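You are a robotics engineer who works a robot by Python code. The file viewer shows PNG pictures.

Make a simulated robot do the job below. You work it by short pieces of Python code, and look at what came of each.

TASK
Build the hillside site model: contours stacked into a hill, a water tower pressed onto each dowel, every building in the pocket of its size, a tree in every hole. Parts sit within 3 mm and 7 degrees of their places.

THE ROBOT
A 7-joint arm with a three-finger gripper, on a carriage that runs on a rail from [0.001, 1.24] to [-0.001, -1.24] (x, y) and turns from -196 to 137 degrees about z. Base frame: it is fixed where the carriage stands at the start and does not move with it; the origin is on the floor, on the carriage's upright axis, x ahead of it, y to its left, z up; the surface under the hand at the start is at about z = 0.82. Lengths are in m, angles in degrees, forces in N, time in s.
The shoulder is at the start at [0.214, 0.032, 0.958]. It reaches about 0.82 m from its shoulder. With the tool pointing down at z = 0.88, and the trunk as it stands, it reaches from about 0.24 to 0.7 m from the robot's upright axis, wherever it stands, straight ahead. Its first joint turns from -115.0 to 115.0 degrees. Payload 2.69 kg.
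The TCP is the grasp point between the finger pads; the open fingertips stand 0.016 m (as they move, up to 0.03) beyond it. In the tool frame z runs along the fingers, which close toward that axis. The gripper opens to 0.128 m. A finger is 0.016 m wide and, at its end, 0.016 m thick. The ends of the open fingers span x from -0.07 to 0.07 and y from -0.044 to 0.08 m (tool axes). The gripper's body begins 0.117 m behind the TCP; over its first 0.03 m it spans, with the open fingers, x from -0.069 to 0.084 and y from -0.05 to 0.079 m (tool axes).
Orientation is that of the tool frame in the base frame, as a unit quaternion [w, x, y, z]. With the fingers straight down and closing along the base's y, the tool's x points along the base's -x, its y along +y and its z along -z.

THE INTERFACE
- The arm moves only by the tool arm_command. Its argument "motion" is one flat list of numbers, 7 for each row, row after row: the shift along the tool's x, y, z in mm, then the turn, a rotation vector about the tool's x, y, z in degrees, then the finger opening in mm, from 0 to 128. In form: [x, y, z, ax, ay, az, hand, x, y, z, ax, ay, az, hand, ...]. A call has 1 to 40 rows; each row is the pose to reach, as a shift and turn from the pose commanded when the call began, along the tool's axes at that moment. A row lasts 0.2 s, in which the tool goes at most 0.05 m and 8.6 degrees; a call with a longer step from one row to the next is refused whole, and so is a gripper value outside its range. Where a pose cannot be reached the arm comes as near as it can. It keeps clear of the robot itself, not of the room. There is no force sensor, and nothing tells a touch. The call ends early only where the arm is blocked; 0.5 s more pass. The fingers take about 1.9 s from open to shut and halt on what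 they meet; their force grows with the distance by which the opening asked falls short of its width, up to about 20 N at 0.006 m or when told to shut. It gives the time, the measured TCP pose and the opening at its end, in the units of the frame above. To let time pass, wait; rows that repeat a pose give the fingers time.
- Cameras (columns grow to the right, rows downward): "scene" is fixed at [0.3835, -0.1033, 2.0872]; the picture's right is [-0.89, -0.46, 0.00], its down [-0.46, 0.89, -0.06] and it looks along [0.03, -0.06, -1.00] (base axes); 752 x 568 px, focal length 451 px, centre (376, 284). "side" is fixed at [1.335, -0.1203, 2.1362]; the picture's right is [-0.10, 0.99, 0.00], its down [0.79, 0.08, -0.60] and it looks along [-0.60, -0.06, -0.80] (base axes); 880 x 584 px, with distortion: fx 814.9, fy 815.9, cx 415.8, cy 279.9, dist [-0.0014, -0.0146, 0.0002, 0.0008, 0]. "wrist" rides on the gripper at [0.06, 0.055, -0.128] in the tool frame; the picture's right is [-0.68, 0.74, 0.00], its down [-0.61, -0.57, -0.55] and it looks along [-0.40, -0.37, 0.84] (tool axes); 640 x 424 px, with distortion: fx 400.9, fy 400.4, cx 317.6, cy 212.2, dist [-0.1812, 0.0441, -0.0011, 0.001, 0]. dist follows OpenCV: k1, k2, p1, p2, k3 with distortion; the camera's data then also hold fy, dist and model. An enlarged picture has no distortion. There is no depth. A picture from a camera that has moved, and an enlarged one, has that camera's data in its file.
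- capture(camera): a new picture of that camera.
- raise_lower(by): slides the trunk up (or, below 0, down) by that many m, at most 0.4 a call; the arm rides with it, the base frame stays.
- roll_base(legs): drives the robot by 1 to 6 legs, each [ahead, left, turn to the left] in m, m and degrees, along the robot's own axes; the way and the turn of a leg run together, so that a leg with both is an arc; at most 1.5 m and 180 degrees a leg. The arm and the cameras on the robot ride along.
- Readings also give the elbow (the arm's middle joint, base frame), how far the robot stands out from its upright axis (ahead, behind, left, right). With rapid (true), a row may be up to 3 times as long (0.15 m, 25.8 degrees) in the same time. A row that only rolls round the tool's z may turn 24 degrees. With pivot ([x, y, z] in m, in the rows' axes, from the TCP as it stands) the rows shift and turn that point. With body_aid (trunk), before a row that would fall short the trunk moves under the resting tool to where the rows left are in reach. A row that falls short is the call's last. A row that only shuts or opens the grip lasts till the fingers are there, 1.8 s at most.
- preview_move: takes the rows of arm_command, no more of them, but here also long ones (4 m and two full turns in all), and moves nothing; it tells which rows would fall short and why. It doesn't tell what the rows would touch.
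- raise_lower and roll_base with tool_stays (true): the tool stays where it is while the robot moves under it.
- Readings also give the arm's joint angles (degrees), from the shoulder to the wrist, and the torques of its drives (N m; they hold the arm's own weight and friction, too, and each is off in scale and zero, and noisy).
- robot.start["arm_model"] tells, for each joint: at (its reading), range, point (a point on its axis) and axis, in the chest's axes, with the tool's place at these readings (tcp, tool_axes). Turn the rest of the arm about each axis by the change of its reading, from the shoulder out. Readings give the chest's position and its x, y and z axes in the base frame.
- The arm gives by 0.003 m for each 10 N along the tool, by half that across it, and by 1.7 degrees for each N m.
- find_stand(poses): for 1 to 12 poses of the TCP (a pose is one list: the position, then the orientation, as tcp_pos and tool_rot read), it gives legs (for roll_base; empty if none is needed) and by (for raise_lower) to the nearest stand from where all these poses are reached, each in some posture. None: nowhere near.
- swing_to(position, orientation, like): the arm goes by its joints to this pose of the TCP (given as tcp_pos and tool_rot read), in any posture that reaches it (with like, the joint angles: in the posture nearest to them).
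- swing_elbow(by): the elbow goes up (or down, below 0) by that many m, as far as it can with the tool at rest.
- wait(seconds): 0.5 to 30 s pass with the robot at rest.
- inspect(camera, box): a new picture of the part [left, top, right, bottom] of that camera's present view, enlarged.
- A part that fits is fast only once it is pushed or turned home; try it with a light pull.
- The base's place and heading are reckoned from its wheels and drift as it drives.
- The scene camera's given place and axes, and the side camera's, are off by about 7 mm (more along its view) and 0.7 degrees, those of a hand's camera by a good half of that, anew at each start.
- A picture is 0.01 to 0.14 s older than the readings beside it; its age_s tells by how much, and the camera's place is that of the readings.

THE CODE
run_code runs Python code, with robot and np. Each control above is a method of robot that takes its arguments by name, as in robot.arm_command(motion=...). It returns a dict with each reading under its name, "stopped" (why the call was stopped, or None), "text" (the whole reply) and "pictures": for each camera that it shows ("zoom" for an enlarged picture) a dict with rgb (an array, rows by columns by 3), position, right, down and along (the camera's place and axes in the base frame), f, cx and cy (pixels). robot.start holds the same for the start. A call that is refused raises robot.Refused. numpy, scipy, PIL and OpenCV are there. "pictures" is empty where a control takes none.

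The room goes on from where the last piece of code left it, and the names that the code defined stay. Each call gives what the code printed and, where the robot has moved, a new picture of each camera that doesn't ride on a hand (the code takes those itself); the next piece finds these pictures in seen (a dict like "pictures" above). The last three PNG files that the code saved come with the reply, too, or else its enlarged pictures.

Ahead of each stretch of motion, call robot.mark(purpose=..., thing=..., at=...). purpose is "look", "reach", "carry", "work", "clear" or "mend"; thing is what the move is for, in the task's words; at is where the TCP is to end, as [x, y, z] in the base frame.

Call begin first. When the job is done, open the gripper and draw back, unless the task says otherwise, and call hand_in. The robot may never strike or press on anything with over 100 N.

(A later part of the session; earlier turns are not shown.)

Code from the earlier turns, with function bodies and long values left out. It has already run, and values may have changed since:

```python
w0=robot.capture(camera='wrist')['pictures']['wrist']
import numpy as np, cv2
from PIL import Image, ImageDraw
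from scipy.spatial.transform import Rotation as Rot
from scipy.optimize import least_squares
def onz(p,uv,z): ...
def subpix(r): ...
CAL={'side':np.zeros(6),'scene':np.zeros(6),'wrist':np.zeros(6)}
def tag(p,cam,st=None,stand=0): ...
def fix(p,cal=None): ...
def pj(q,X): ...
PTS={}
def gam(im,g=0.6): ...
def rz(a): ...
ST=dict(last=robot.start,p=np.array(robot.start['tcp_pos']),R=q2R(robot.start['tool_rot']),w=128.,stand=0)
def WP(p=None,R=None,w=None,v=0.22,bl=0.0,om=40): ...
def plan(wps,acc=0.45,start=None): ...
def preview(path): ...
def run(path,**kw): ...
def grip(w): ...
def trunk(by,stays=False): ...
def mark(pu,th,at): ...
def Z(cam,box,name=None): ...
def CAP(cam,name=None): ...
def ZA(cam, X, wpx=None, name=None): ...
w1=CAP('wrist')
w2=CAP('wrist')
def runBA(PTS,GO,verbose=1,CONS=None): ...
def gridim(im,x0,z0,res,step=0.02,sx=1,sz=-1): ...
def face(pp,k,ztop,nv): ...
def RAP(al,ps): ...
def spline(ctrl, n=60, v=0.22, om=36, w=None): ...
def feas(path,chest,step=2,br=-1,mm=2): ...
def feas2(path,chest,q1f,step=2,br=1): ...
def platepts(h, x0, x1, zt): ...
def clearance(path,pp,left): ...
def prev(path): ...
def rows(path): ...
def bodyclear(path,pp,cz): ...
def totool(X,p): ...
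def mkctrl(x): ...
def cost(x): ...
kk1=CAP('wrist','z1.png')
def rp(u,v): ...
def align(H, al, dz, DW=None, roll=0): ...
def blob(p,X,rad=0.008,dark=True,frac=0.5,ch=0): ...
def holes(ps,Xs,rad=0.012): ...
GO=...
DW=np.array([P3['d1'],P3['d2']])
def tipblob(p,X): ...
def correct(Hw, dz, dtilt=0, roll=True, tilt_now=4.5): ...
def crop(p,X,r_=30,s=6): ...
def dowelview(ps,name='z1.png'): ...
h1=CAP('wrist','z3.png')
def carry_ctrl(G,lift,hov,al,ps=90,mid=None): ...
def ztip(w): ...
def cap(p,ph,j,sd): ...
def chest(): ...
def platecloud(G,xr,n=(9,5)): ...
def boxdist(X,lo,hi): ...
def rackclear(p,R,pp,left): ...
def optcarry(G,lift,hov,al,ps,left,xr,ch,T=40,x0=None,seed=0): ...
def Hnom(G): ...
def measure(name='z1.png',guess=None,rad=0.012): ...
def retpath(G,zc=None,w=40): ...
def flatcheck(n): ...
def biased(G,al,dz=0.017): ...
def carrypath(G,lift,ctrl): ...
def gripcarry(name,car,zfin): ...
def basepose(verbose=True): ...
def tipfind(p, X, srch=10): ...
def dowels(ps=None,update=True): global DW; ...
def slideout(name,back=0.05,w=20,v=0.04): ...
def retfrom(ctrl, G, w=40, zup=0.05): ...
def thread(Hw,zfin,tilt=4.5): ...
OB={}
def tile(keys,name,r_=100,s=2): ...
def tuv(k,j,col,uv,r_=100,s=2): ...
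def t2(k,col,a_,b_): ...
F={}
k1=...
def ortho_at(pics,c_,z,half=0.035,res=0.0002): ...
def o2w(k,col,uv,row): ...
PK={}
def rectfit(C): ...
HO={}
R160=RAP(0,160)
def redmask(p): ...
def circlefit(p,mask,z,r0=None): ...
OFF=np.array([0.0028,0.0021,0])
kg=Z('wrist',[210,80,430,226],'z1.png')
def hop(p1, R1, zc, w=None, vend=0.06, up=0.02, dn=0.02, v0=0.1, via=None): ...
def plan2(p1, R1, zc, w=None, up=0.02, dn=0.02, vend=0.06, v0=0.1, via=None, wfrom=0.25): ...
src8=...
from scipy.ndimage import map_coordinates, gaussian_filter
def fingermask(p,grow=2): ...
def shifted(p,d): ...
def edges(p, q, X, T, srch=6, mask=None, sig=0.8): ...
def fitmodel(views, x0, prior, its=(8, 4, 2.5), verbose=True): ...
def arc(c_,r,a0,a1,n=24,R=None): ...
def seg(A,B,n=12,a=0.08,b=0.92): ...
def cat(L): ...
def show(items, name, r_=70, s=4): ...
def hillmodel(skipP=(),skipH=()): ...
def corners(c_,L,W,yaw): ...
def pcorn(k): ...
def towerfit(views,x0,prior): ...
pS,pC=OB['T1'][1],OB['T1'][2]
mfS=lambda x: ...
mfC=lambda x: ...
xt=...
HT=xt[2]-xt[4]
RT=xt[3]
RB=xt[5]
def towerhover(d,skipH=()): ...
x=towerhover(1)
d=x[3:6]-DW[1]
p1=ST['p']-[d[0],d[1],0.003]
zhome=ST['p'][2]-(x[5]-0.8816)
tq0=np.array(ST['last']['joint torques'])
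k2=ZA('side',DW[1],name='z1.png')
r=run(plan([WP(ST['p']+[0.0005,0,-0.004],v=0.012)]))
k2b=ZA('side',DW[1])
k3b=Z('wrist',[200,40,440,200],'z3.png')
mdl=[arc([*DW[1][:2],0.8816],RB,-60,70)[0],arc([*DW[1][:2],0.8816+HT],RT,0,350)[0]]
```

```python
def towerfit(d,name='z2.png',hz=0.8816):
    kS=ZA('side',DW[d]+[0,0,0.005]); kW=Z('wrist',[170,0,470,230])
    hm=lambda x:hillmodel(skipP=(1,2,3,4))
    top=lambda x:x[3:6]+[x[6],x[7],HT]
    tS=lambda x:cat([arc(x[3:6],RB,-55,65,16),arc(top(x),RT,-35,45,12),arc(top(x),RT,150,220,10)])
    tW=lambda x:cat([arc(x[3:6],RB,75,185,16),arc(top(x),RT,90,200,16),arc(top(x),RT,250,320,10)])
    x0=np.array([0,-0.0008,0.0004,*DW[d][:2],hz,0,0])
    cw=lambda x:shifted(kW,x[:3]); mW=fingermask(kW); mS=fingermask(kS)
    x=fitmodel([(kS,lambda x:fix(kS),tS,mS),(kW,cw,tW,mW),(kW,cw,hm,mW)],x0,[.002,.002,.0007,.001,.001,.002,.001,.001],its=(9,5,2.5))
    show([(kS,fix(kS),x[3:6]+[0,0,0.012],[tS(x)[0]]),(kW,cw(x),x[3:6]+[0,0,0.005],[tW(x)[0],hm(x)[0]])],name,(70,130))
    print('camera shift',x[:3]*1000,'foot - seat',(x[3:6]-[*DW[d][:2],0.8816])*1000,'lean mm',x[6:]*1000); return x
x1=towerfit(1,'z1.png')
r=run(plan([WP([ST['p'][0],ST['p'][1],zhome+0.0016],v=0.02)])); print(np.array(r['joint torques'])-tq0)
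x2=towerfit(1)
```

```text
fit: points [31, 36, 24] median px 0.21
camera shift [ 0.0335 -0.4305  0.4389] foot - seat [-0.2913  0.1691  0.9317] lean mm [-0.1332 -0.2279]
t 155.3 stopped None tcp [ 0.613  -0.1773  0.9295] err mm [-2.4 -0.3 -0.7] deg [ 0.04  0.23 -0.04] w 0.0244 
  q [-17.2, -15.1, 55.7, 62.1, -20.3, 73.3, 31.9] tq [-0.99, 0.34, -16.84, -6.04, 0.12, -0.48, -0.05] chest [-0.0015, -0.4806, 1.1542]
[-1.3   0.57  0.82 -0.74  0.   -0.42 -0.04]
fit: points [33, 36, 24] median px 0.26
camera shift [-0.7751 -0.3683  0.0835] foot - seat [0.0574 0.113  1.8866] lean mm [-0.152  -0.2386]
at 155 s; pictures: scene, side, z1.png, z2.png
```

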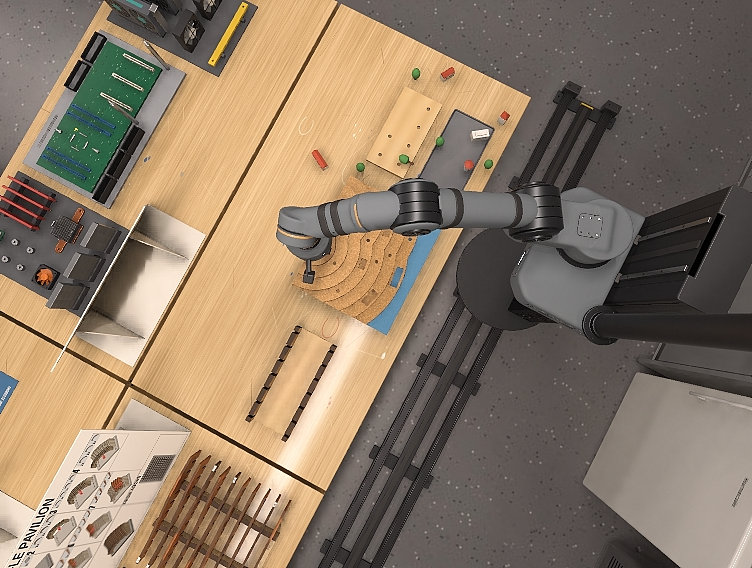

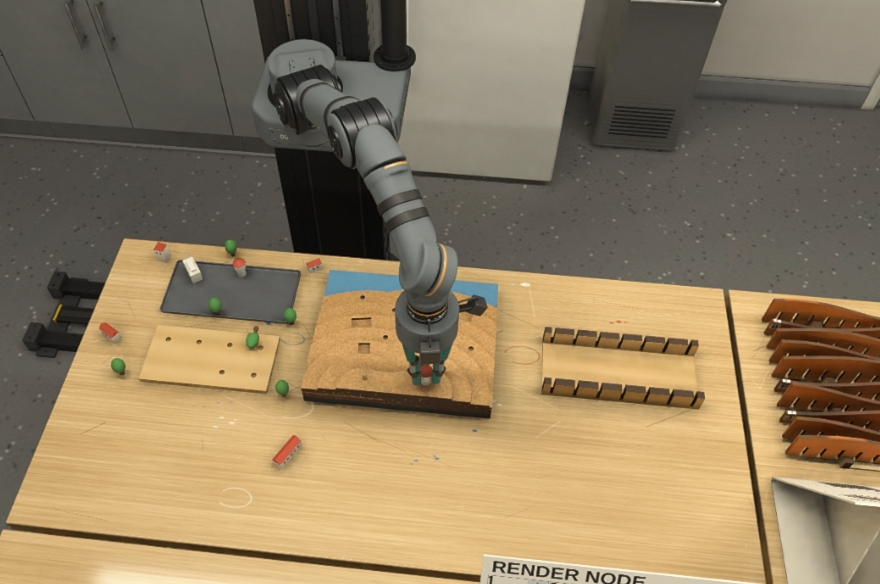

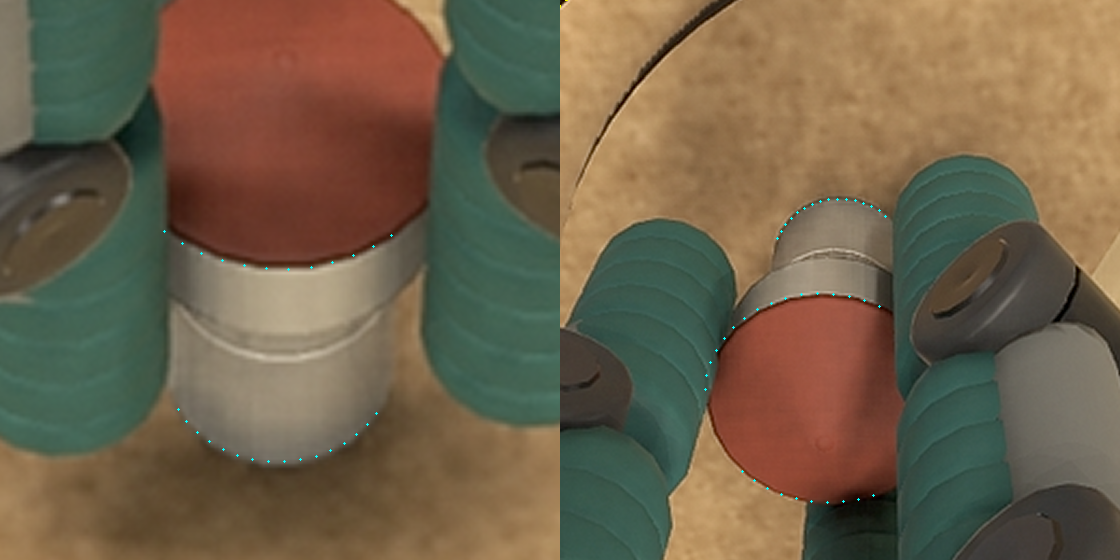

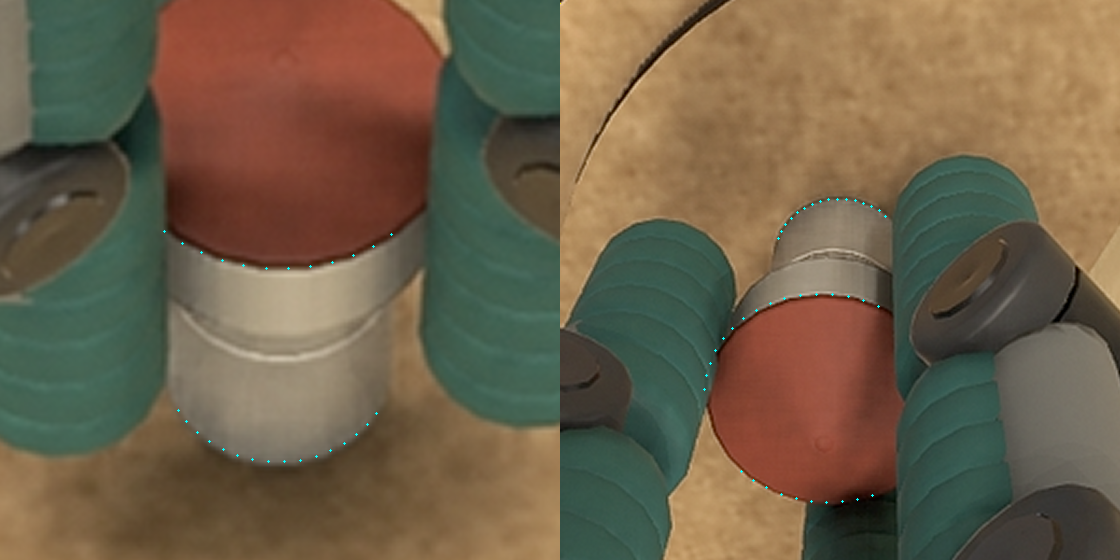

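```python
k2c=ZA('side',DW[1])
def shiftof(pa,pb,box):
    x0,y0,x1,y1=box; A=cv2.cvtColor(np.asarray(pa['rgb']).astype(np.uint8),cv2.COLOR_RGB2GRAY).astype(np.float32); B=cv2.cvtColor(np.asarray(pb['rgb']).astype(np.uint8),cv2.COLOR_RGB2GRAY).astype(np.float32)
    r=cv2.matchTemplate(B[y0-6:y1+6,x0-6:x1+6],A[y0:y1,x0:x1],cv2.TM_CCOEFF_NORMED); s=subpix(r); return None if s is None else np.round([s[0]-6,s[1]-6,s[2]],2)
for nm,bx in dict(tower=(415,265,470,335),dowel1=(50,255,105,320),backcorner=(800,440,860,545),topcorner=(570,390,630,440),hole6=(685,95,740,140),table=(100,500,250,560)).items():
    print(nm,shiftof(k2,k2b,bx),shiftof(k2b,k2c,bx))
```

```text
tower [-0.03 -0.02  1.  ] [-0.48 -0.49  0.98]
dowel1 [0.02 0.02 1.  ] [-0.   -0.01  1.  ]
backcorner [0.01 0.   1.  ] [-0.01  0.    1.  ]
topcorner [0.01 0.02 1.  ] [-0.01  0.    1.  ]
hole6 [-0.  0.  1.] [0. 0. 1.]
table [ 0.01 -0.02  0.99] [-0.02  0.    0.99]
at 155 s; pictures: 385_zoom.png
```

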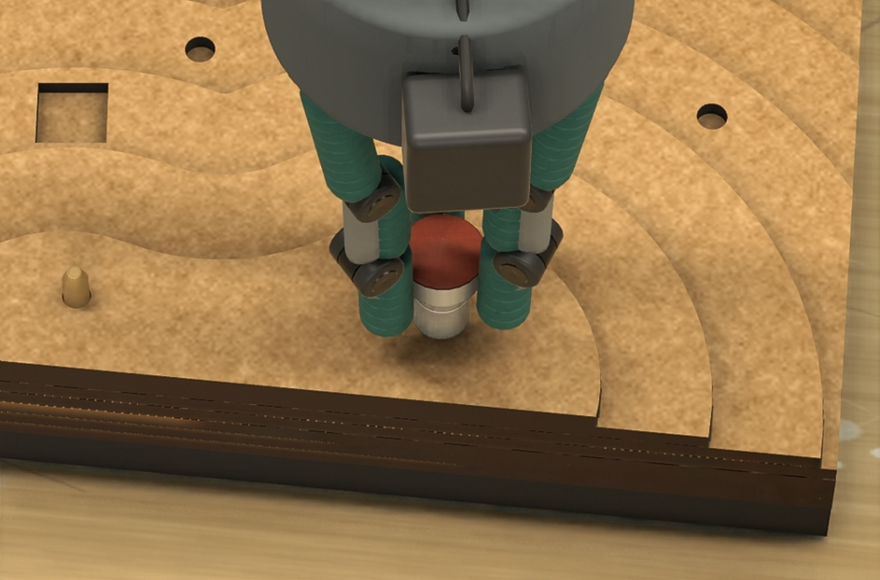

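```python
k3c=Z('wrist',[200,40,440,200])
Ls=[]
for nm,bx in dict(hole6=(20,55,95,135),mid=(250,90,330,170),right=(420,130,500,200),left=(110,190,170,250),corner=(510,95,570,150),top=(200,10,280,50),tower=(215,240,295,330)).items():
    s=shiftof(k3b,k3c,bx); print(nm,s)
    if nm!='tower' and s is not None: Ls.append((np.array([(bx[0]+bx[2])/2,(bx[1]+bx[3])/2]),s[:2],0.8757 if nm in('hole6','top') else 0.8816))
q=fix(k3b); Xs=np.array([onz(q,uv,z) for uv,s,z in Ls]); uvs=np.array([uv for uv,s,z in Ls]); ds=np.array([s for uv,s,z in Ls])
# side camera: the tower's shift
qS=fix(k2b); Xt=np.array([*DW[1][:2],0.895])
def res(d): 
    return np.concatenate([(pj(shifted(k3b,d[:3]),Xs)-uvs-ds).ravel(),(pj(qS,Xt+d[:3])-pj(qS,Xt)-[-0.48,-0.49]).ravel()])
f=least_squares(res,np.zeros(3),x_scale=1e-3); print('hand moved mm',f.x*1000,np.round(f.fun,2))
```

```text
hole6 [-0.07 -2.38  0.99]
mid [-0.84 -2.83  0.98]
right [-1.23 -2.92  0.98]
left [-0.   -3.05  0.99]
corner [-1.6  -3.07  0.98]
top [-0.82 -2.59  0.98]
tower [ 0.03 -0.03  0.99]
hand moved mm [ 0.2474 -0.1554  0.7965] [-0.   -0.31  0.05 -0.01 -0.06  0.03 -0.31  0.09  0.03  0.24  0.17  0.01 -0.1  -0.2 ]
at 155 s; pictures: 386_zoom.png
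```

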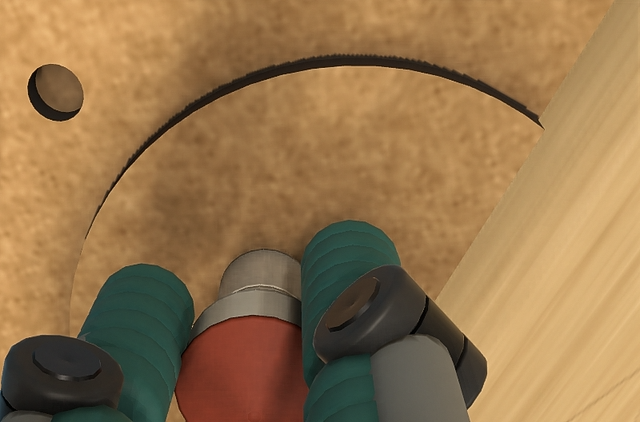

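```python
def handmove(wa_,wb_,sa_,sb_,tb=(415,265,470,335),Xt=None,boxes=None):
    Ls=[]
    for nm,bx in (boxes or dict(hole6=(20,55,95,135),mid=(250,90,330,170),right=(420,130,500,200),left=(110,190,170,250),corner=(510,95,570,150),top=(200,10,280,50))).items():
        s=shiftof(wa_,wb_,bx)
        if s is not None and s[2]>0.8: Ls.append((np.array([(bx[0]+bx[2])/2,(bx[1]+bx[3])/2]),s[:2],0.8757 if nm in('hole6','top') else 0.8816))
    q=fix(wa_); Xs=np.array([onz(q,uv,z) for uv,s,z in Ls]); uvs=np.array([uv for uv,s,z in Ls]); ds=np.array([s for uv,s,z in Ls])
    qS=fix(sa_); st=shiftof(sa_,sb_,tb)[:2]; Xt=np.array([*DW[1][:2],0.895]) if Xt is None else Xt
    f=least_squares(lambda d:np.concatenate([(pj(shifted(wa_,d),Xs)-uvs-ds).ravel(),(pj(qS,Xt+d)-pj(qS,Xt)-st).ravel()]),np.zeros(3),x_scale=1e-3)
    print('hand moved mm',np.round(f.x*1000,2),'n',len(Ls),'tower in wrist px',shiftof(wa_,wb_,(215,240,295,330)))
p1=np.array([ST['p'][0]-0.0012,ST['p'][1]-0.0003,zhome])
r=run(plan([WP(p1,v=0.01),WP(p1-[0,0,0.011],v=0.015)])); print(np.array(r['joint torques'])-tq0)
k2d=ZA('side',DW[1]); k3d=Z('wrist',[200,40,440,200],'z3.png'); handmove(k3b,k3d,k2b,k2d); print(shiftof(k2b,k2d,(800,440,860,545)))
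```

```text
t 156.8 stopped None tcp [ 0.6136 -0.1778  0.929 ] err mm [-0.6 -0.5 11.4] deg [ 0.28 -0.4  -0.04] w 0.0244 
  q [-17.2, -15.2, 55.9, 62.3, -20.1, 72.3, 32.3] tq [-0.32, -0.41, -6.16, -0.49, 0.27, -0.4, 0.06] chest [-0.0048, -0.4815, 1.1549]
[-0.63 -0.18 11.5   4.81  0.15 -0.34  0.07]
hand moved mm [ 0.55 -0.2   0.92] n 6 tower in wrist px [-0.1   0.57  0.89]
[0.01 0.02 1.  ]
at 157 s; pictures: scene, side, z3.png
```

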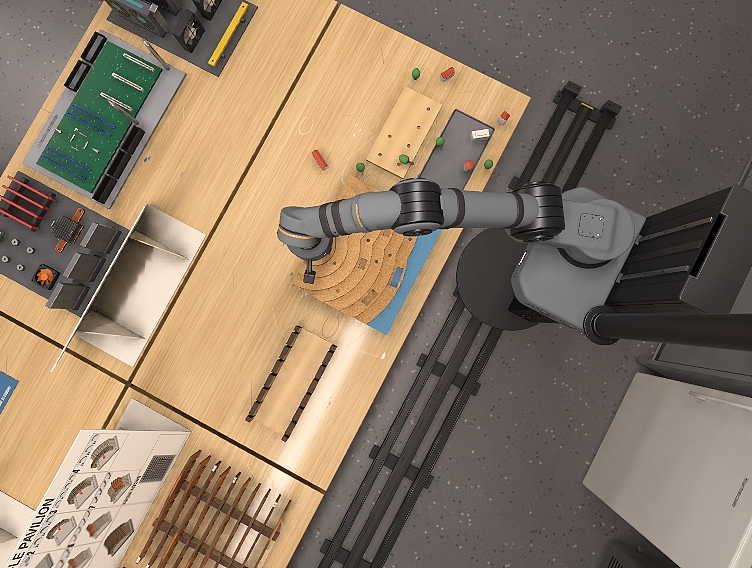

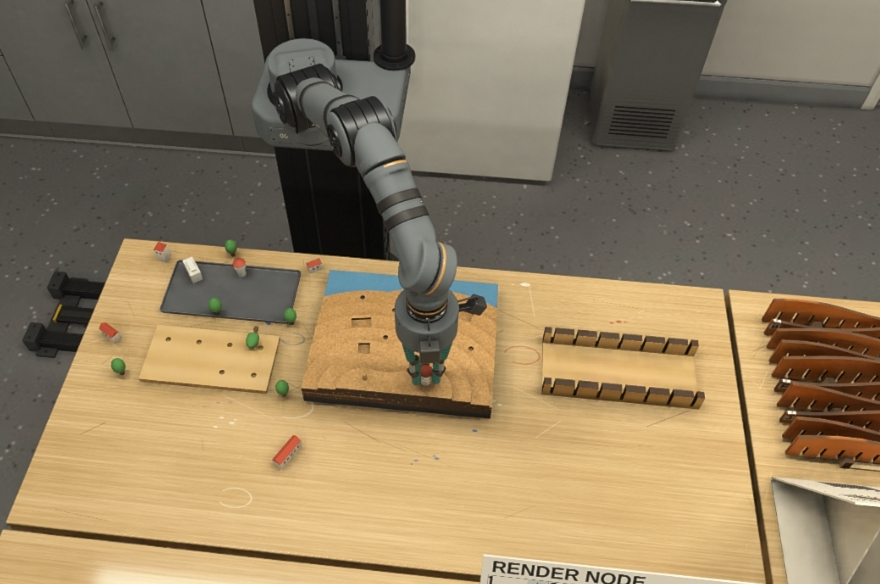

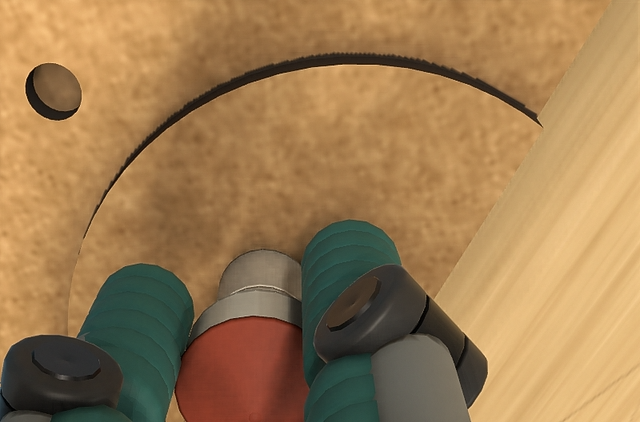

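```python
x3=towerfit(1,'z1.png')
for nm,(pa,pb) in dict(foot=(k2b,k2d),).items():
    print('side foot',shiftof(k2b,k2c,(420,320,466,345)),shiftof(k2b,k2d,(420,320,466,345)),'side rim',shiftof(k2b,k2c,(420,270,470,300)),shiftof(k2b,k2d,(420,270,470,300)))
print('ground by the foot',shiftof(k3b,k3c,(215,195,295,240)),shiftof(k3b,k3d,(215,195,295,240)),'foot',shiftof(k3b,k3c,(225,252,295,300)),shiftof(k3b,k3d,(225,252,295,300)))
X=np.array([*DW[1][:2],0.884])
Image.fromarray(np.vstack([np.hstack([gam(crop(p,X,40,4),0.7) for p in (k2b,k2c,k2d)]),np.hstack([gam(np.array(Image.fromarray(np.asarray(p['rgb']).astype(np.uint8)).crop((210,220,317,327)).resize((320,320),Image.BICUBIC)),0.7) for p in (k3b,k3c,k3d)])])).save('z2.png')
```

```text
fit: points [30, 36, 24] median px 0.23
camera shift [-0.8218 -0.882   0.559 ] foot - seat [-0.0548  0.0097  1.7441] lean mm [-0.2061 -0.1947]
side foot [-0.35 -0.52  0.99] [-0.45 -0.68  0.99] side rim [-0.38 -0.49  0.98] [-0.88 -0.98  1.  ]
ground by the foot [-0.48 -2.78  0.96] [-1.62 -3.74  0.94] foot [ 0.01 -0.04  0.98] [-0.32  0.29  0.88]
at 157 s; pictures: z1.png, z2.png
```

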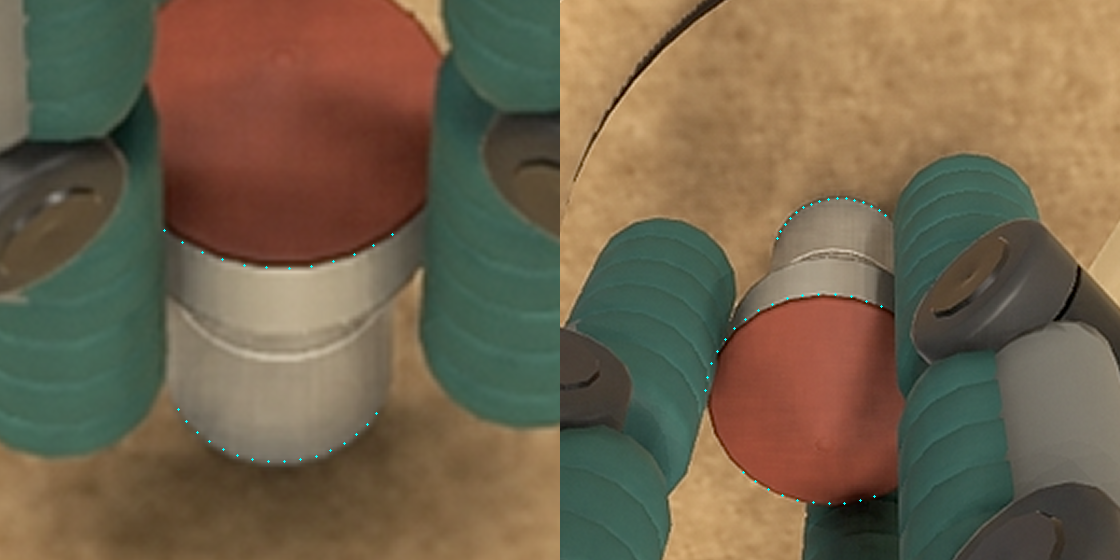

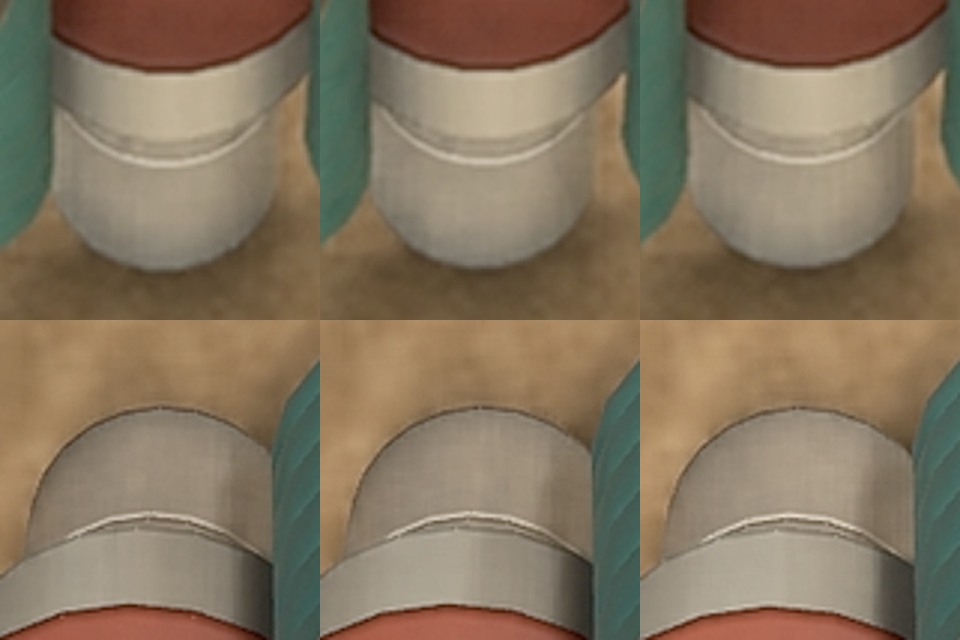

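```python
p1=np.array([ST['p'][0]-0.0003,ST['p'][1],zhome+0.0008])
mark('clear','water tower',p1+[0,0,0.04])
r=run(plan([WP(p1,v=0.04)])+[(p1,ST['R'],42)])
gT2=np.array([*F['T2'][0][:2],0.8716])+OFF
pth=plan2(gT2+[0,0,0.035],R160,0.985,w=42,up=0.03,dn=0.005,vend=0.1); t=prev(pth+[(gT2,R160,42)]); print(len(pth),t); feas2(pth,chest(),lambda s:-30-30*s,step=3)
```

```text
t 157.9 stopped None tcp [ 0.6127 -0.1779  0.9284] err mm [-1.2 -0.6 -1. ] deg [ 0.11 -0.02 -0.04] w 0.0424 
  q [-17.2, -15.3, 55.5, 62.9, -20.1, 72.6, 32.2] tq [-0.49, 0.28, -17.04, -5.6, 0.02, 0.08, -0.02] chest [-0.0011, -0.4806, 1.1545]
16 every row is in reach
0 [ 0.614 -0.177  0.938] wrist [ 0.61 -0.18  1.22] q1 -65.0 10.0 m 49 [-30.   2.  54.  64. -20.  73.  28.]
3 [ 0.585 -0.225  0.984] wrist [ 0.58 -0.22  1.26] q1 -80.0 25.0 m 58 [-35.  12.  40.  80. -19.  70.  23.]
6 [ 0.518 -0.335  0.985] wrist [ 0.52 -0.34  1.27] q1 -105.0 75.0 m 37 [-40.  33.  24. 110. -14.  53.  13.]
9 [ 0.451 -0.445  0.985] wrist [ 0.45 -0.45  1.26] q1 -105.0 105.0 m 26 [-50.  66.  18. 121. -13.  48.  -9.]
12 [ 0.384 -0.554  0.973] wrist [ 0.38 -0.55  1.25] q1 -100.0 105.0 m 27 [-55.  96.  21. 120. -12.  46. -33.]
15 [ 0.371 -0.577  0.907] wrist [ 0.37 -0.58  1.19] q1 -95.0 105.0 m 29 [-60. 105.  33. 118.  -8.  33. -33.]
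at 158 s; pictures: scene, side
```

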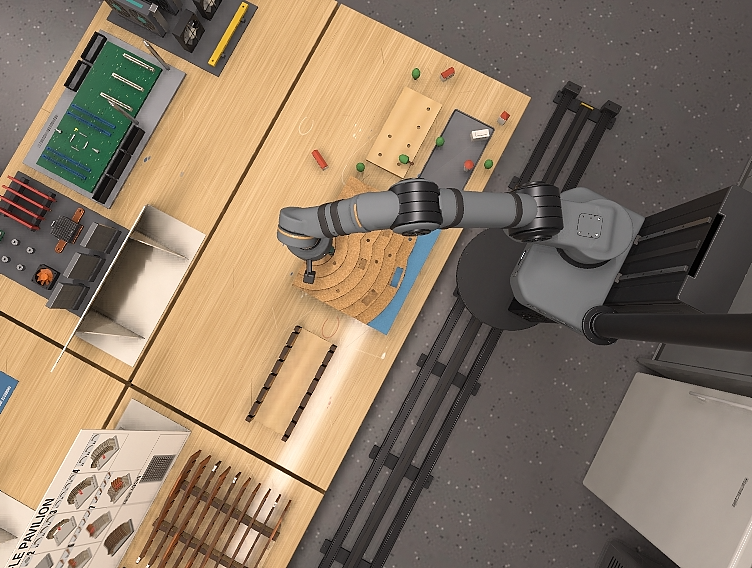

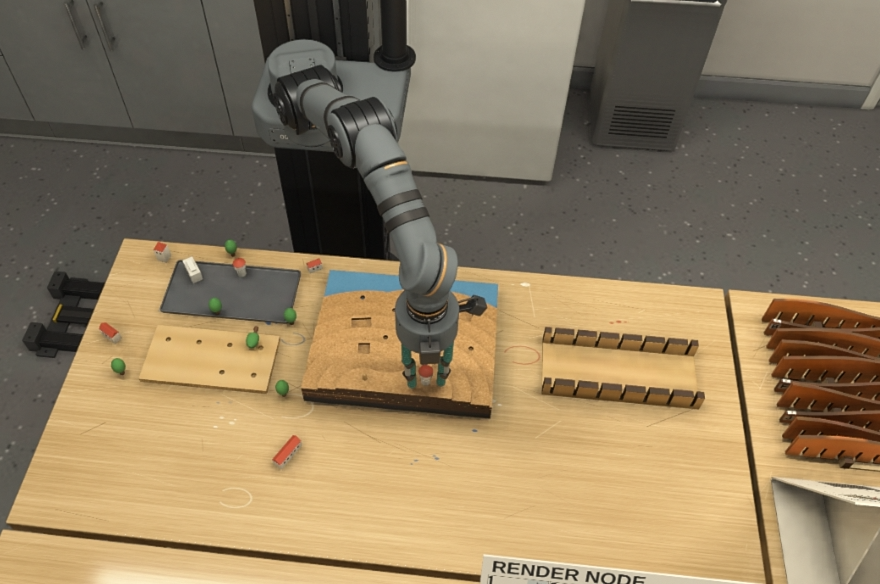

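```python
k2e=ZA('side',DW[1]); print('tower after release',shiftof(k2d,k2e,(425,320,462,345)),shiftof(k2d,k2e,(425,270,462,300)))
mark('reach','second water tower',gT2); r=run(pth)
k3=ZA('wrist',F['T2'][0]+OFF,220,'z3.png')
c_,r_=circlefit(k3,redmask(k3),0.8592); print(c_,r_,'rel tcp',(c_-k3['tcp'])*1000,'read-world',(c_-F['T2'][0])*1000)
pS,pC=ZA('side',DW[1]+[0,0,0.01]),ZA('scene',DW[1]+[0,0,0.01])
def towerstand(X0,name):
    pS,pC=ZA('side',X0+[0,0,0.02]),ZA('scene',X0+[0,0,0.02])
    mS=lambda x:cat([arc(x[:3],RT,0,350,36)]); mS2=lambda x:cat([mS(x),arc([x[3],x[4],x[2]-HT],RB,-50,70,16)])
    x=fitmodel([(pS,lambda x:fix(pS),mS2,None),(pC,lambda x:fix(pC),mS,None)],[*(X0+[0,0,HT+0.001]),X0[0],X0[1]],[.001,.001,.002,.001,.001],its=(4,2.5))
    print('rim - seated rim',(x[:3]-X0-[0,0,HT])*1000,'foot xy',(x[3:]-X0[:2])*1000)
    show([(pS,fix(pS),X0+[0,0,0.02],[mS2(x)[0]]),(pC,fix(pC),X0+[0,0,0.02],[mS(x)[0]])],name,60)
towerstand(np.array([*DW[1][:2],0.8817]),'z1.png')
```

```text
tower after release [-0.08 -0.66  0.93] [0.08 0.16 0.99]
t 161.6 stopped None tcp [ 0.3692 -0.5767  0.9037] err mm [-1.4 -0.  -2.9] deg [ 0.02  0.11 -0.04] w 0.0424 
  q [57.2, -66.1, 23.1, 144.9, -3.7, 14.1, 25.5] tq [0.02, 0.23, -8.86, -1.96, 0.08, -0.03, -0.02] chest [-0.001, -0.4805, 1.1549]
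[ 0.3691 -0.5752  0.8592] 0.012438243836671208 rel tcp [ -0.1317   1.5189 -44.5   ] read-world [ 1.3158  3.6156 -0.0197]
fit: points [52, 36] median px 0.21
rim - seated rim [-0.24   0.043  1.831] foot xy [-0.1104 -0.0754]
at 162 s; pictures: scene, side, z3.png, z1.png
```

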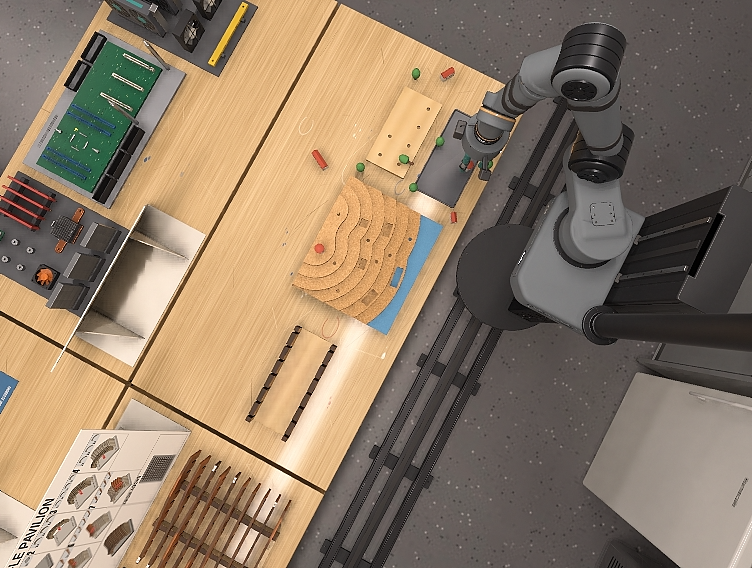

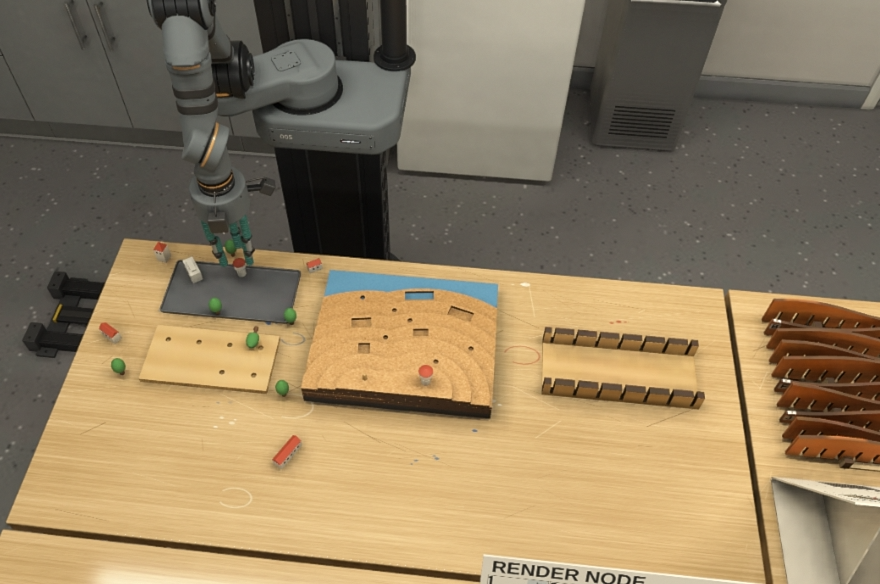

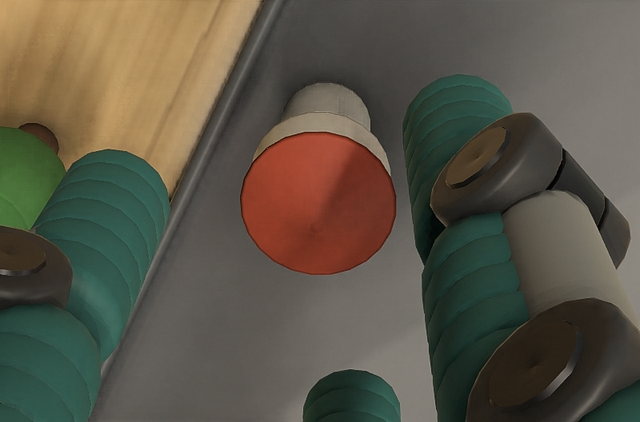

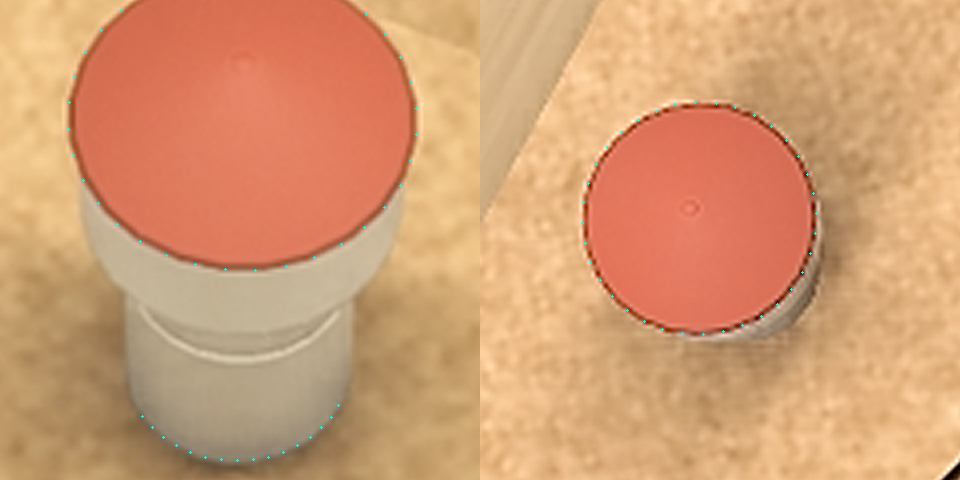

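```python
d=(c_-k3['tcp'])[:2]-(R160@np.array([-0.0003,-0.001,0]))[:2]
p1=np.array([ST['p'][0]+d[0],ST['p'][1]+d[1],0.8716+0.0015])
r=run(plan([WP([p1[0],p1[1],ST['p'][2]-0.012],v=0.07,bl=0.005),WP(p1,v=0.06)]))
k3=Z('wrist',[210,80,430,226]); c_,r_=circlefit(k3,redmask(k3),0.8592); print('before',totool(c_,k3)*1000,r_)
r=grip(0)
kg2=Z('wrist',[210,80,430,226],'z1.png'); c_,r_=circlefit(kg2,redmask(kg2),0.8592); print('after',totool(c_,kg2)*1000,r_,'ground shift',shiftof(k3,kg2,(200,10,300,60)))
```

```text
t 162.8 stopped None tcp [ 0.3682 -0.5743  0.873 ] err mm [-2.3 -0.2 -0.1] deg [ 0.02  0.11 -0.04] w 0.0424 
  q [64.5, -75.6, 31.8, 140.4, -2.4, 9.1, 28.9] tq [0.19, 0.1, -10.32, -1.61, 0.07, -0.06, -0.01] chest [-0.0007, -0.4798, 1.1531]
before [-3.0826 -2.0793 13.7947] 0.01261068851618021
t 167.9 stopped None tcp [ 0.3684 -0.5744  0.8727] err mm [-2.1 -0.3 -0.4] deg [ 0.   -0.   -0.04] w 0.0249 
  q [64.5, -75.6, 31.9, 140.4, -2.4, 9.0, 28.9] tq [-0.26, 0.07, -9.79, -1.78, 0.04, 0.03, 0.02] chest [-0.0005, -0.4798, 1.1531]
after [-1.9205 -1.3148 13.5   ] 0.012422580114824005 ground shift [ 0.83 -0.81  0.95]
at 168 s; pictures: scene, side, z1.png
```

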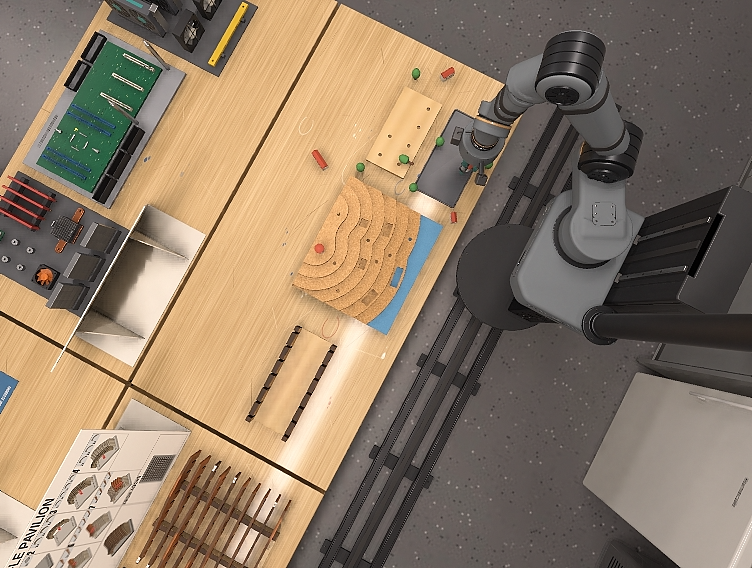

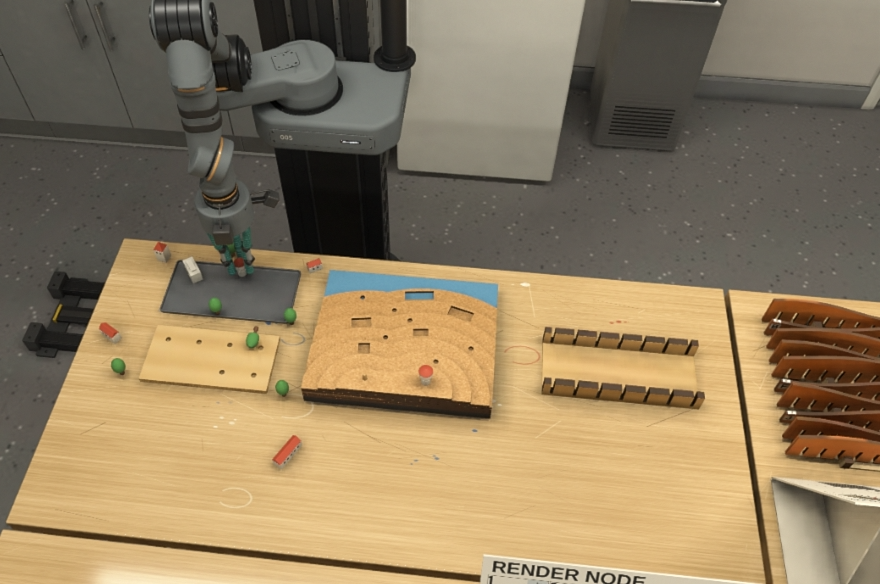

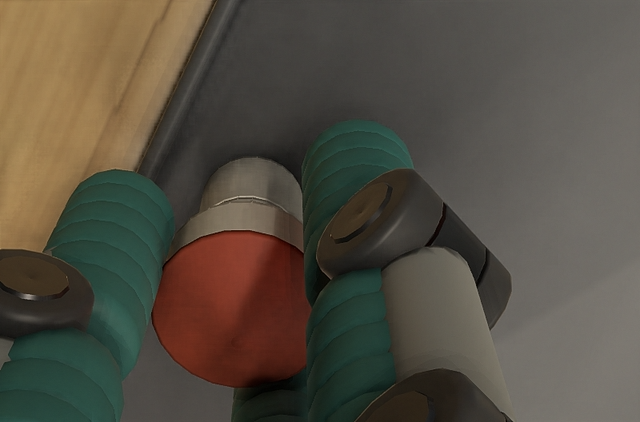

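```python
OFFH=np.array([0.0015,-0.0005,0.0])
hv=np.array([*DW[0][:2],DW[0][2]+0.004+0.0487])+OFFH-R160@np.array([-0.0019,-0.0013,0])
pth=plan2(hv,R160,0.975,up=0.04,dn=0.006); t=prev(pth); print(len(pth),t)
if t.startswith('every'):
    mark('carry','second water tower',hv-[0,0,0.02]); r=run(pth)
    x=towerhover(0)
```

```text
15 every row is in reach
t 173.9 stopped None tcp [ 0.6158 -0.2855  0.9471] err mm [-2.3 -0.6 -1.4] deg [ 0.    0.   -0.04] w 0.0243 
  q [13.6, -43.4, 50.8, 67.2, -20.3, 73.0, 29.4] tq [0.34, -0.27, -16.93, -5.25, 0.07, -0.09, 0.06] chest [-0.0014, -0.4796, 1.1517]
fit: points [29, 36, 52] median px 0.3
camera shift [ 1.222  -1.7233 -0.0409] foot - tip [-1.9354 -1.5205  3.6927] foot in hand [ 0.7577 -0.9314 47.5844]
at 174 s; pictures: scene, side, z2.png
```

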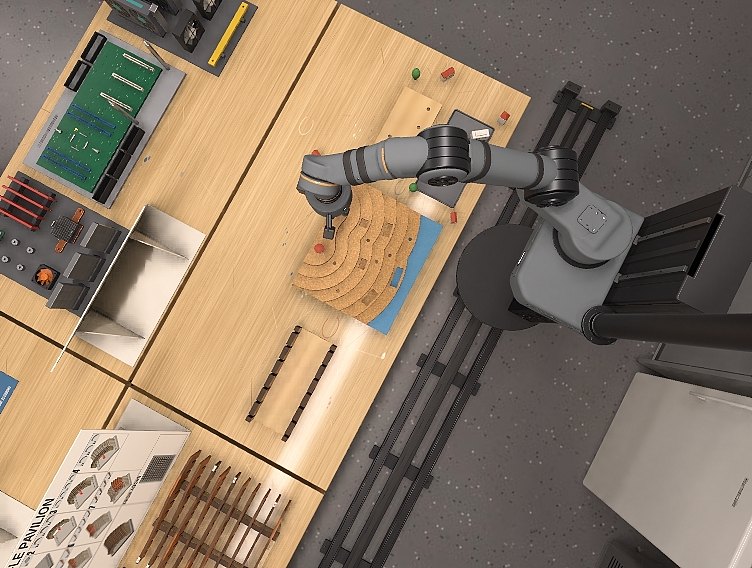

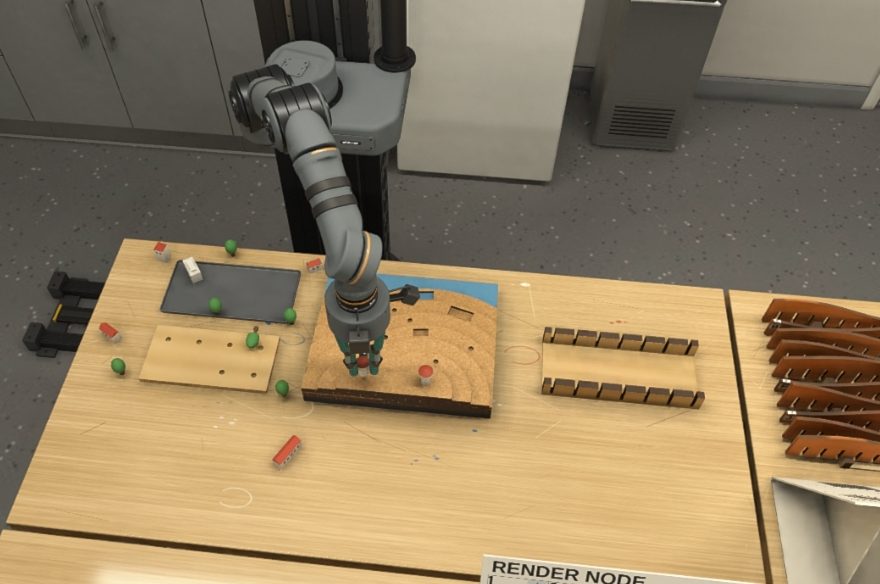

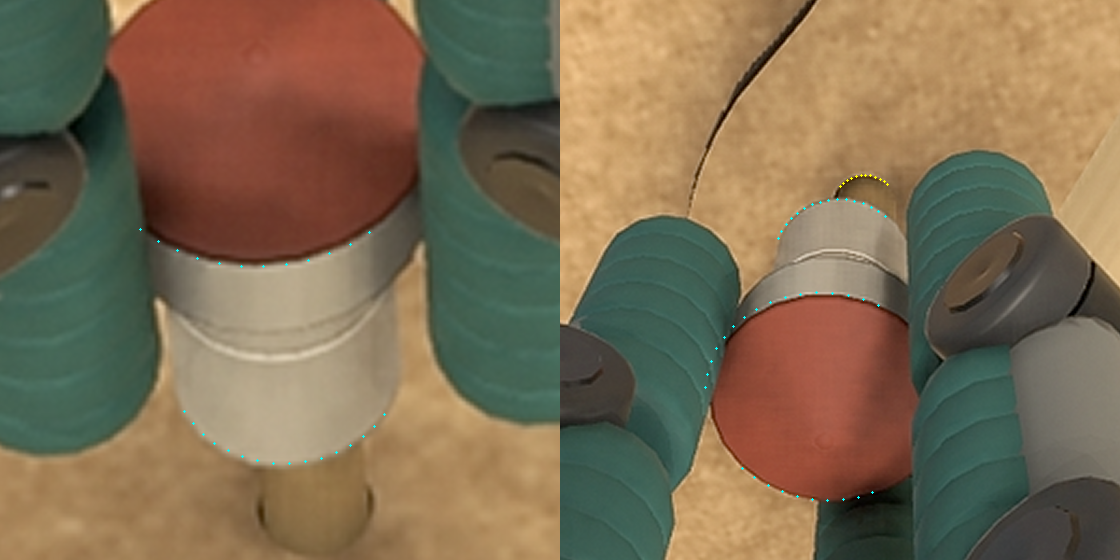

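```python
kn=Z('wrist',[210,80,430,226])
print('tower shift in wrist px',shiftof(kg2,kn,(190,160,295,330)),'finger A',shiftof(kg2,kn,(320,130,420,260)),'finger B',shiftof(kg2,kn,(70,180,150,300)))
for p in (kg,kg2,k3,kn,w0,k1):
    print(p['R'].T@(np.array(p['position'])-p['tcp'])*1000, np.degrees(Rot.from_matrix((p['R'].T@p['_R'])@(w0['R'].T@w0['_R']).T).as_rotvec()),p['cx'],p['cy'],p['f'])
```

```text
tower shift in wrist px [ 1.31 -0.45  0.68] finger A [-0.06  0.06  0.73] finger B [0.66 0.18 0.85]
[  59.3664   53.7531 -127.1784] [0.007  0.0205 0.0772] 313.2 382.9 1121.8
[  57.4468   55.3693 -127.2   ] [-0.01    0.0508 -0.022 ] 313.2 382.9 1121.8
[  57.6034   55.3593 -127.2061] [-0.0169 -0.043  -0.0224] 313.2 382.9 1121.8
[  59.3268   55.8546 -128.4   ] [0.0108 0.159  0.1295] 313.2 382.9 1121.8
[  58.4091   54.4833 -126.9   ] [0. 0. 0.] 317.6 212.2 400.9
[  59.9255   54.9816 -127.7016] [-0.0351  0.139   0.0638] 317.6 212.2 400.9
at 176 s; pictures: 415_zoom.png
```

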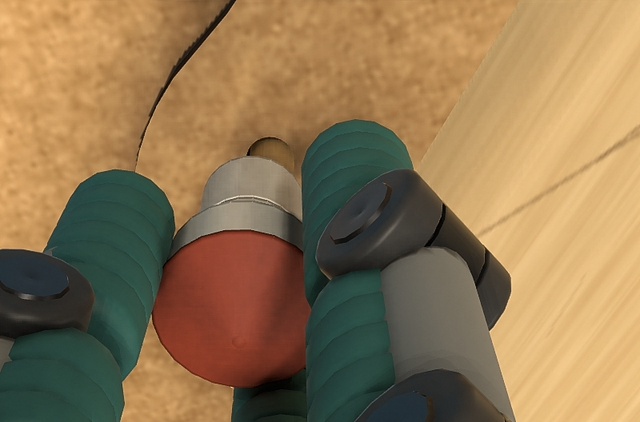

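```python
allw=[w0,w1,w2,k1,kk1,h1,kg,kg2,kn,k2b if False else k3b,k3c,k3d]
RC=Rot.from_matrix([p['R'].T@p['_R'] for p in allw]).mean().as_matrix(); print(RC.T,np.mean([p['R'].T@(np.array(p['position'])-p['tcp']) for p in allw],0))
PC=np.array([0.060,0.055,-0.128])
def retie(p):
    if p['cam']!='wrist' or p.get('tied'): return p
    Rr=p['_R']@RC.T; tr=np.array(p['position'])-Rr@PC
    p['R']=Rot.from_matrix([p['R'],Rr]).mean().as_matrix(); p['tcp']=(p['tcp']+tr)/2
    p['position']=p['tcp']+p['R']@PC; p['_R']=p['R']@RC; p['right'],p['down'],p['along']=p['_R'].T; p['tied']=True; return p
_tag=tag
def tag(p,cam,st=None,stand=0): return retie(_tag(p,cam,st,stand))
# same pose for all pictures of one rest
grp={}
for p in [o[0] for n in PTS for o in PTS[n][1]]+[g[0] for g in GO]:
    if 'tcp' in p: grp.setdefault(tuple(p['tcp']),{})[id(p)]=p
for key,ps_ in grp.items():
    ws=[retie(p) for p in ps_.values() if p['cam']=='wrist']
    if not ws: continue
    for p in ps_.values():
        p['tcp']=ws[0]['tcp'].copy(); p['R']=ws[0]['R']
        if p['cam']=='wrist': p['position']=ws[0]['position']; p['_R']=ws[0]['_R']; p['right'],p['down'],p['along']=p['_R'].T
CAL0={k:v.copy() for k,v in CAL.items()}
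cal,P3n,exn=runBA(PTS,GO)
for k,(X,pS,pC) in OB.items():
    if k in('T1','T2'): continue
    n=ZA('side',X); u,v=pj(fix(pS),X)[0].astype(int); print(k,shiftof(pS,n,(u-40,v-40,u+40,v+40)),end='; ')
```

```text
[[-0.6762  0.7367 -0.0001]
 [-0.6157 -0.5652 -0.5491]
 [-0.4046 -0.3713  0.8357]] [ 0.0594  0.0548 -0.1277]
spot [ 0.6679 -0.0844  0.8193]
spot2 [ 0.7281 -0.1468  0.8194]
spot3 [ 0.7355 -0.183   0.8194]
bBL [ 0.6444 -0.3991  0.8387]
bBR [ 0.6452 -0.0588  0.8387]
bFR [ 0.3544 -0.0588  0.8387]
bFL [ 0.3543 -0.3992  0.8387]
bcusp [ 0.4008 -0.2733  0.8387]
bR [ 0.4179 -0.0584  0.8388]
d1 [ 0.6209 -0.2874  0.8956]
d2 [ 0.616  -0.1791  0.8955]
p2cornerP [0.6905 0.0943 0.9234]
p4cornerP [0.691  0.1777 1.0152]
p4cornerM [0.6909 0.1722 1.0152]
p2cuspP [0.4903 0.0949 0.9688] [-1.1 -2.3] [ 1.5 -0.2]
p6hole [0.427  0.2577 1.0528]
p7hole [0.5264 0.2997 1.0002]
p6nearM [0.3511 0.2587 1.0459] [-0.6  2.3] [0.4 0.5] [ 1.  -6.5]
p6farM [0.6912 0.2572 1.054 ]
p6farP [0.6909 0.2634 1.0539]
p6pock [0.5079 0.2577 1.0749]
k1hole [ 0.4195 -0.3213  0.9397]
k1pa [ 0.4106 -0.1818  0.9388]
k1pb [ 0.391  -0.1838  0.9407]
cap wrist [0.8 3.1]
cap side [1.3 3.1]
cap side [1.4 3.5]
cap side [-0.2 -3.6]
side [-0.1159 -0.0561 -0.074 ] [ 0.419  -4.3871 -8.5473] sd [0.0519 0.0628 0.0611] [1.644  1.5286 1.6731]
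scene [ 0.2489 -0.9533 -0.2334] [-1.6018 -1.8115  4.224 ] sd [0.0542 0.0838 0.076 ] [1.6934 1.1842 1.5611]
wrist [-0.4012  0.0843 -0.1096] [8.6186 0.9951 5.7482] sd [0.0811 0.0722 0.0849] [0.2368 0.4956 0.7192]
z [0.8194 0.8387] [0.0006 0.0007] g [ 0.0792 -0.0242  0.0804 -0.0664  0.0089  0.0086  0.012  -0.0011] [0.0002 0.0008 0.0002 0.0009 0.0002 0.0002 0.0005 0.0003] cost 51.66566611618665 189
pose [0.5744 0.1429 1.0436] [ 0.04 -0.05  0.01] [-0.16 -0.22 -0.52]
pose [0.5743 0.1425 1.323 ] [-0.06 -0.06 -0.01] [ 0.38  0.21 -0.06]
pose [0.5198 0.2636 1.1893] [-0.04 -0.1  -0.05] [-0.18 -0.15  0.58]
pose [ 0.4099 -0.2493  0.9327] [-0.01  0.    0.03] [-0.02  0.16  0.01]
d1 sd [0.6643 0.5668 0.6853]
d2 sd [0.5617 0.4616 0.667 ]
Blong [ 0.   -0.01  1.  ]; Bwhite [ 0.13 -0.06  1.  ]; Btall [-0.01 -0.01  0.99]; Bmed [ 0. -0.  1.]; Bsmall [-0.07  0.06  0.98]; tr1 [0.03 0.1  0.98]; tr2 [0.02 0.37 0.99]; tr3 [-0.01  0.03  1.  ]; tr4 [0.13 0.02 0.9 ]; tr5 [ 0.04 -0.01  1.  ]; tr6 [ 0.01 -0.01  1.  ];
at 180 s; pictures: 424_zoom.png, 425_zoom.png, 426_zoom.png
```

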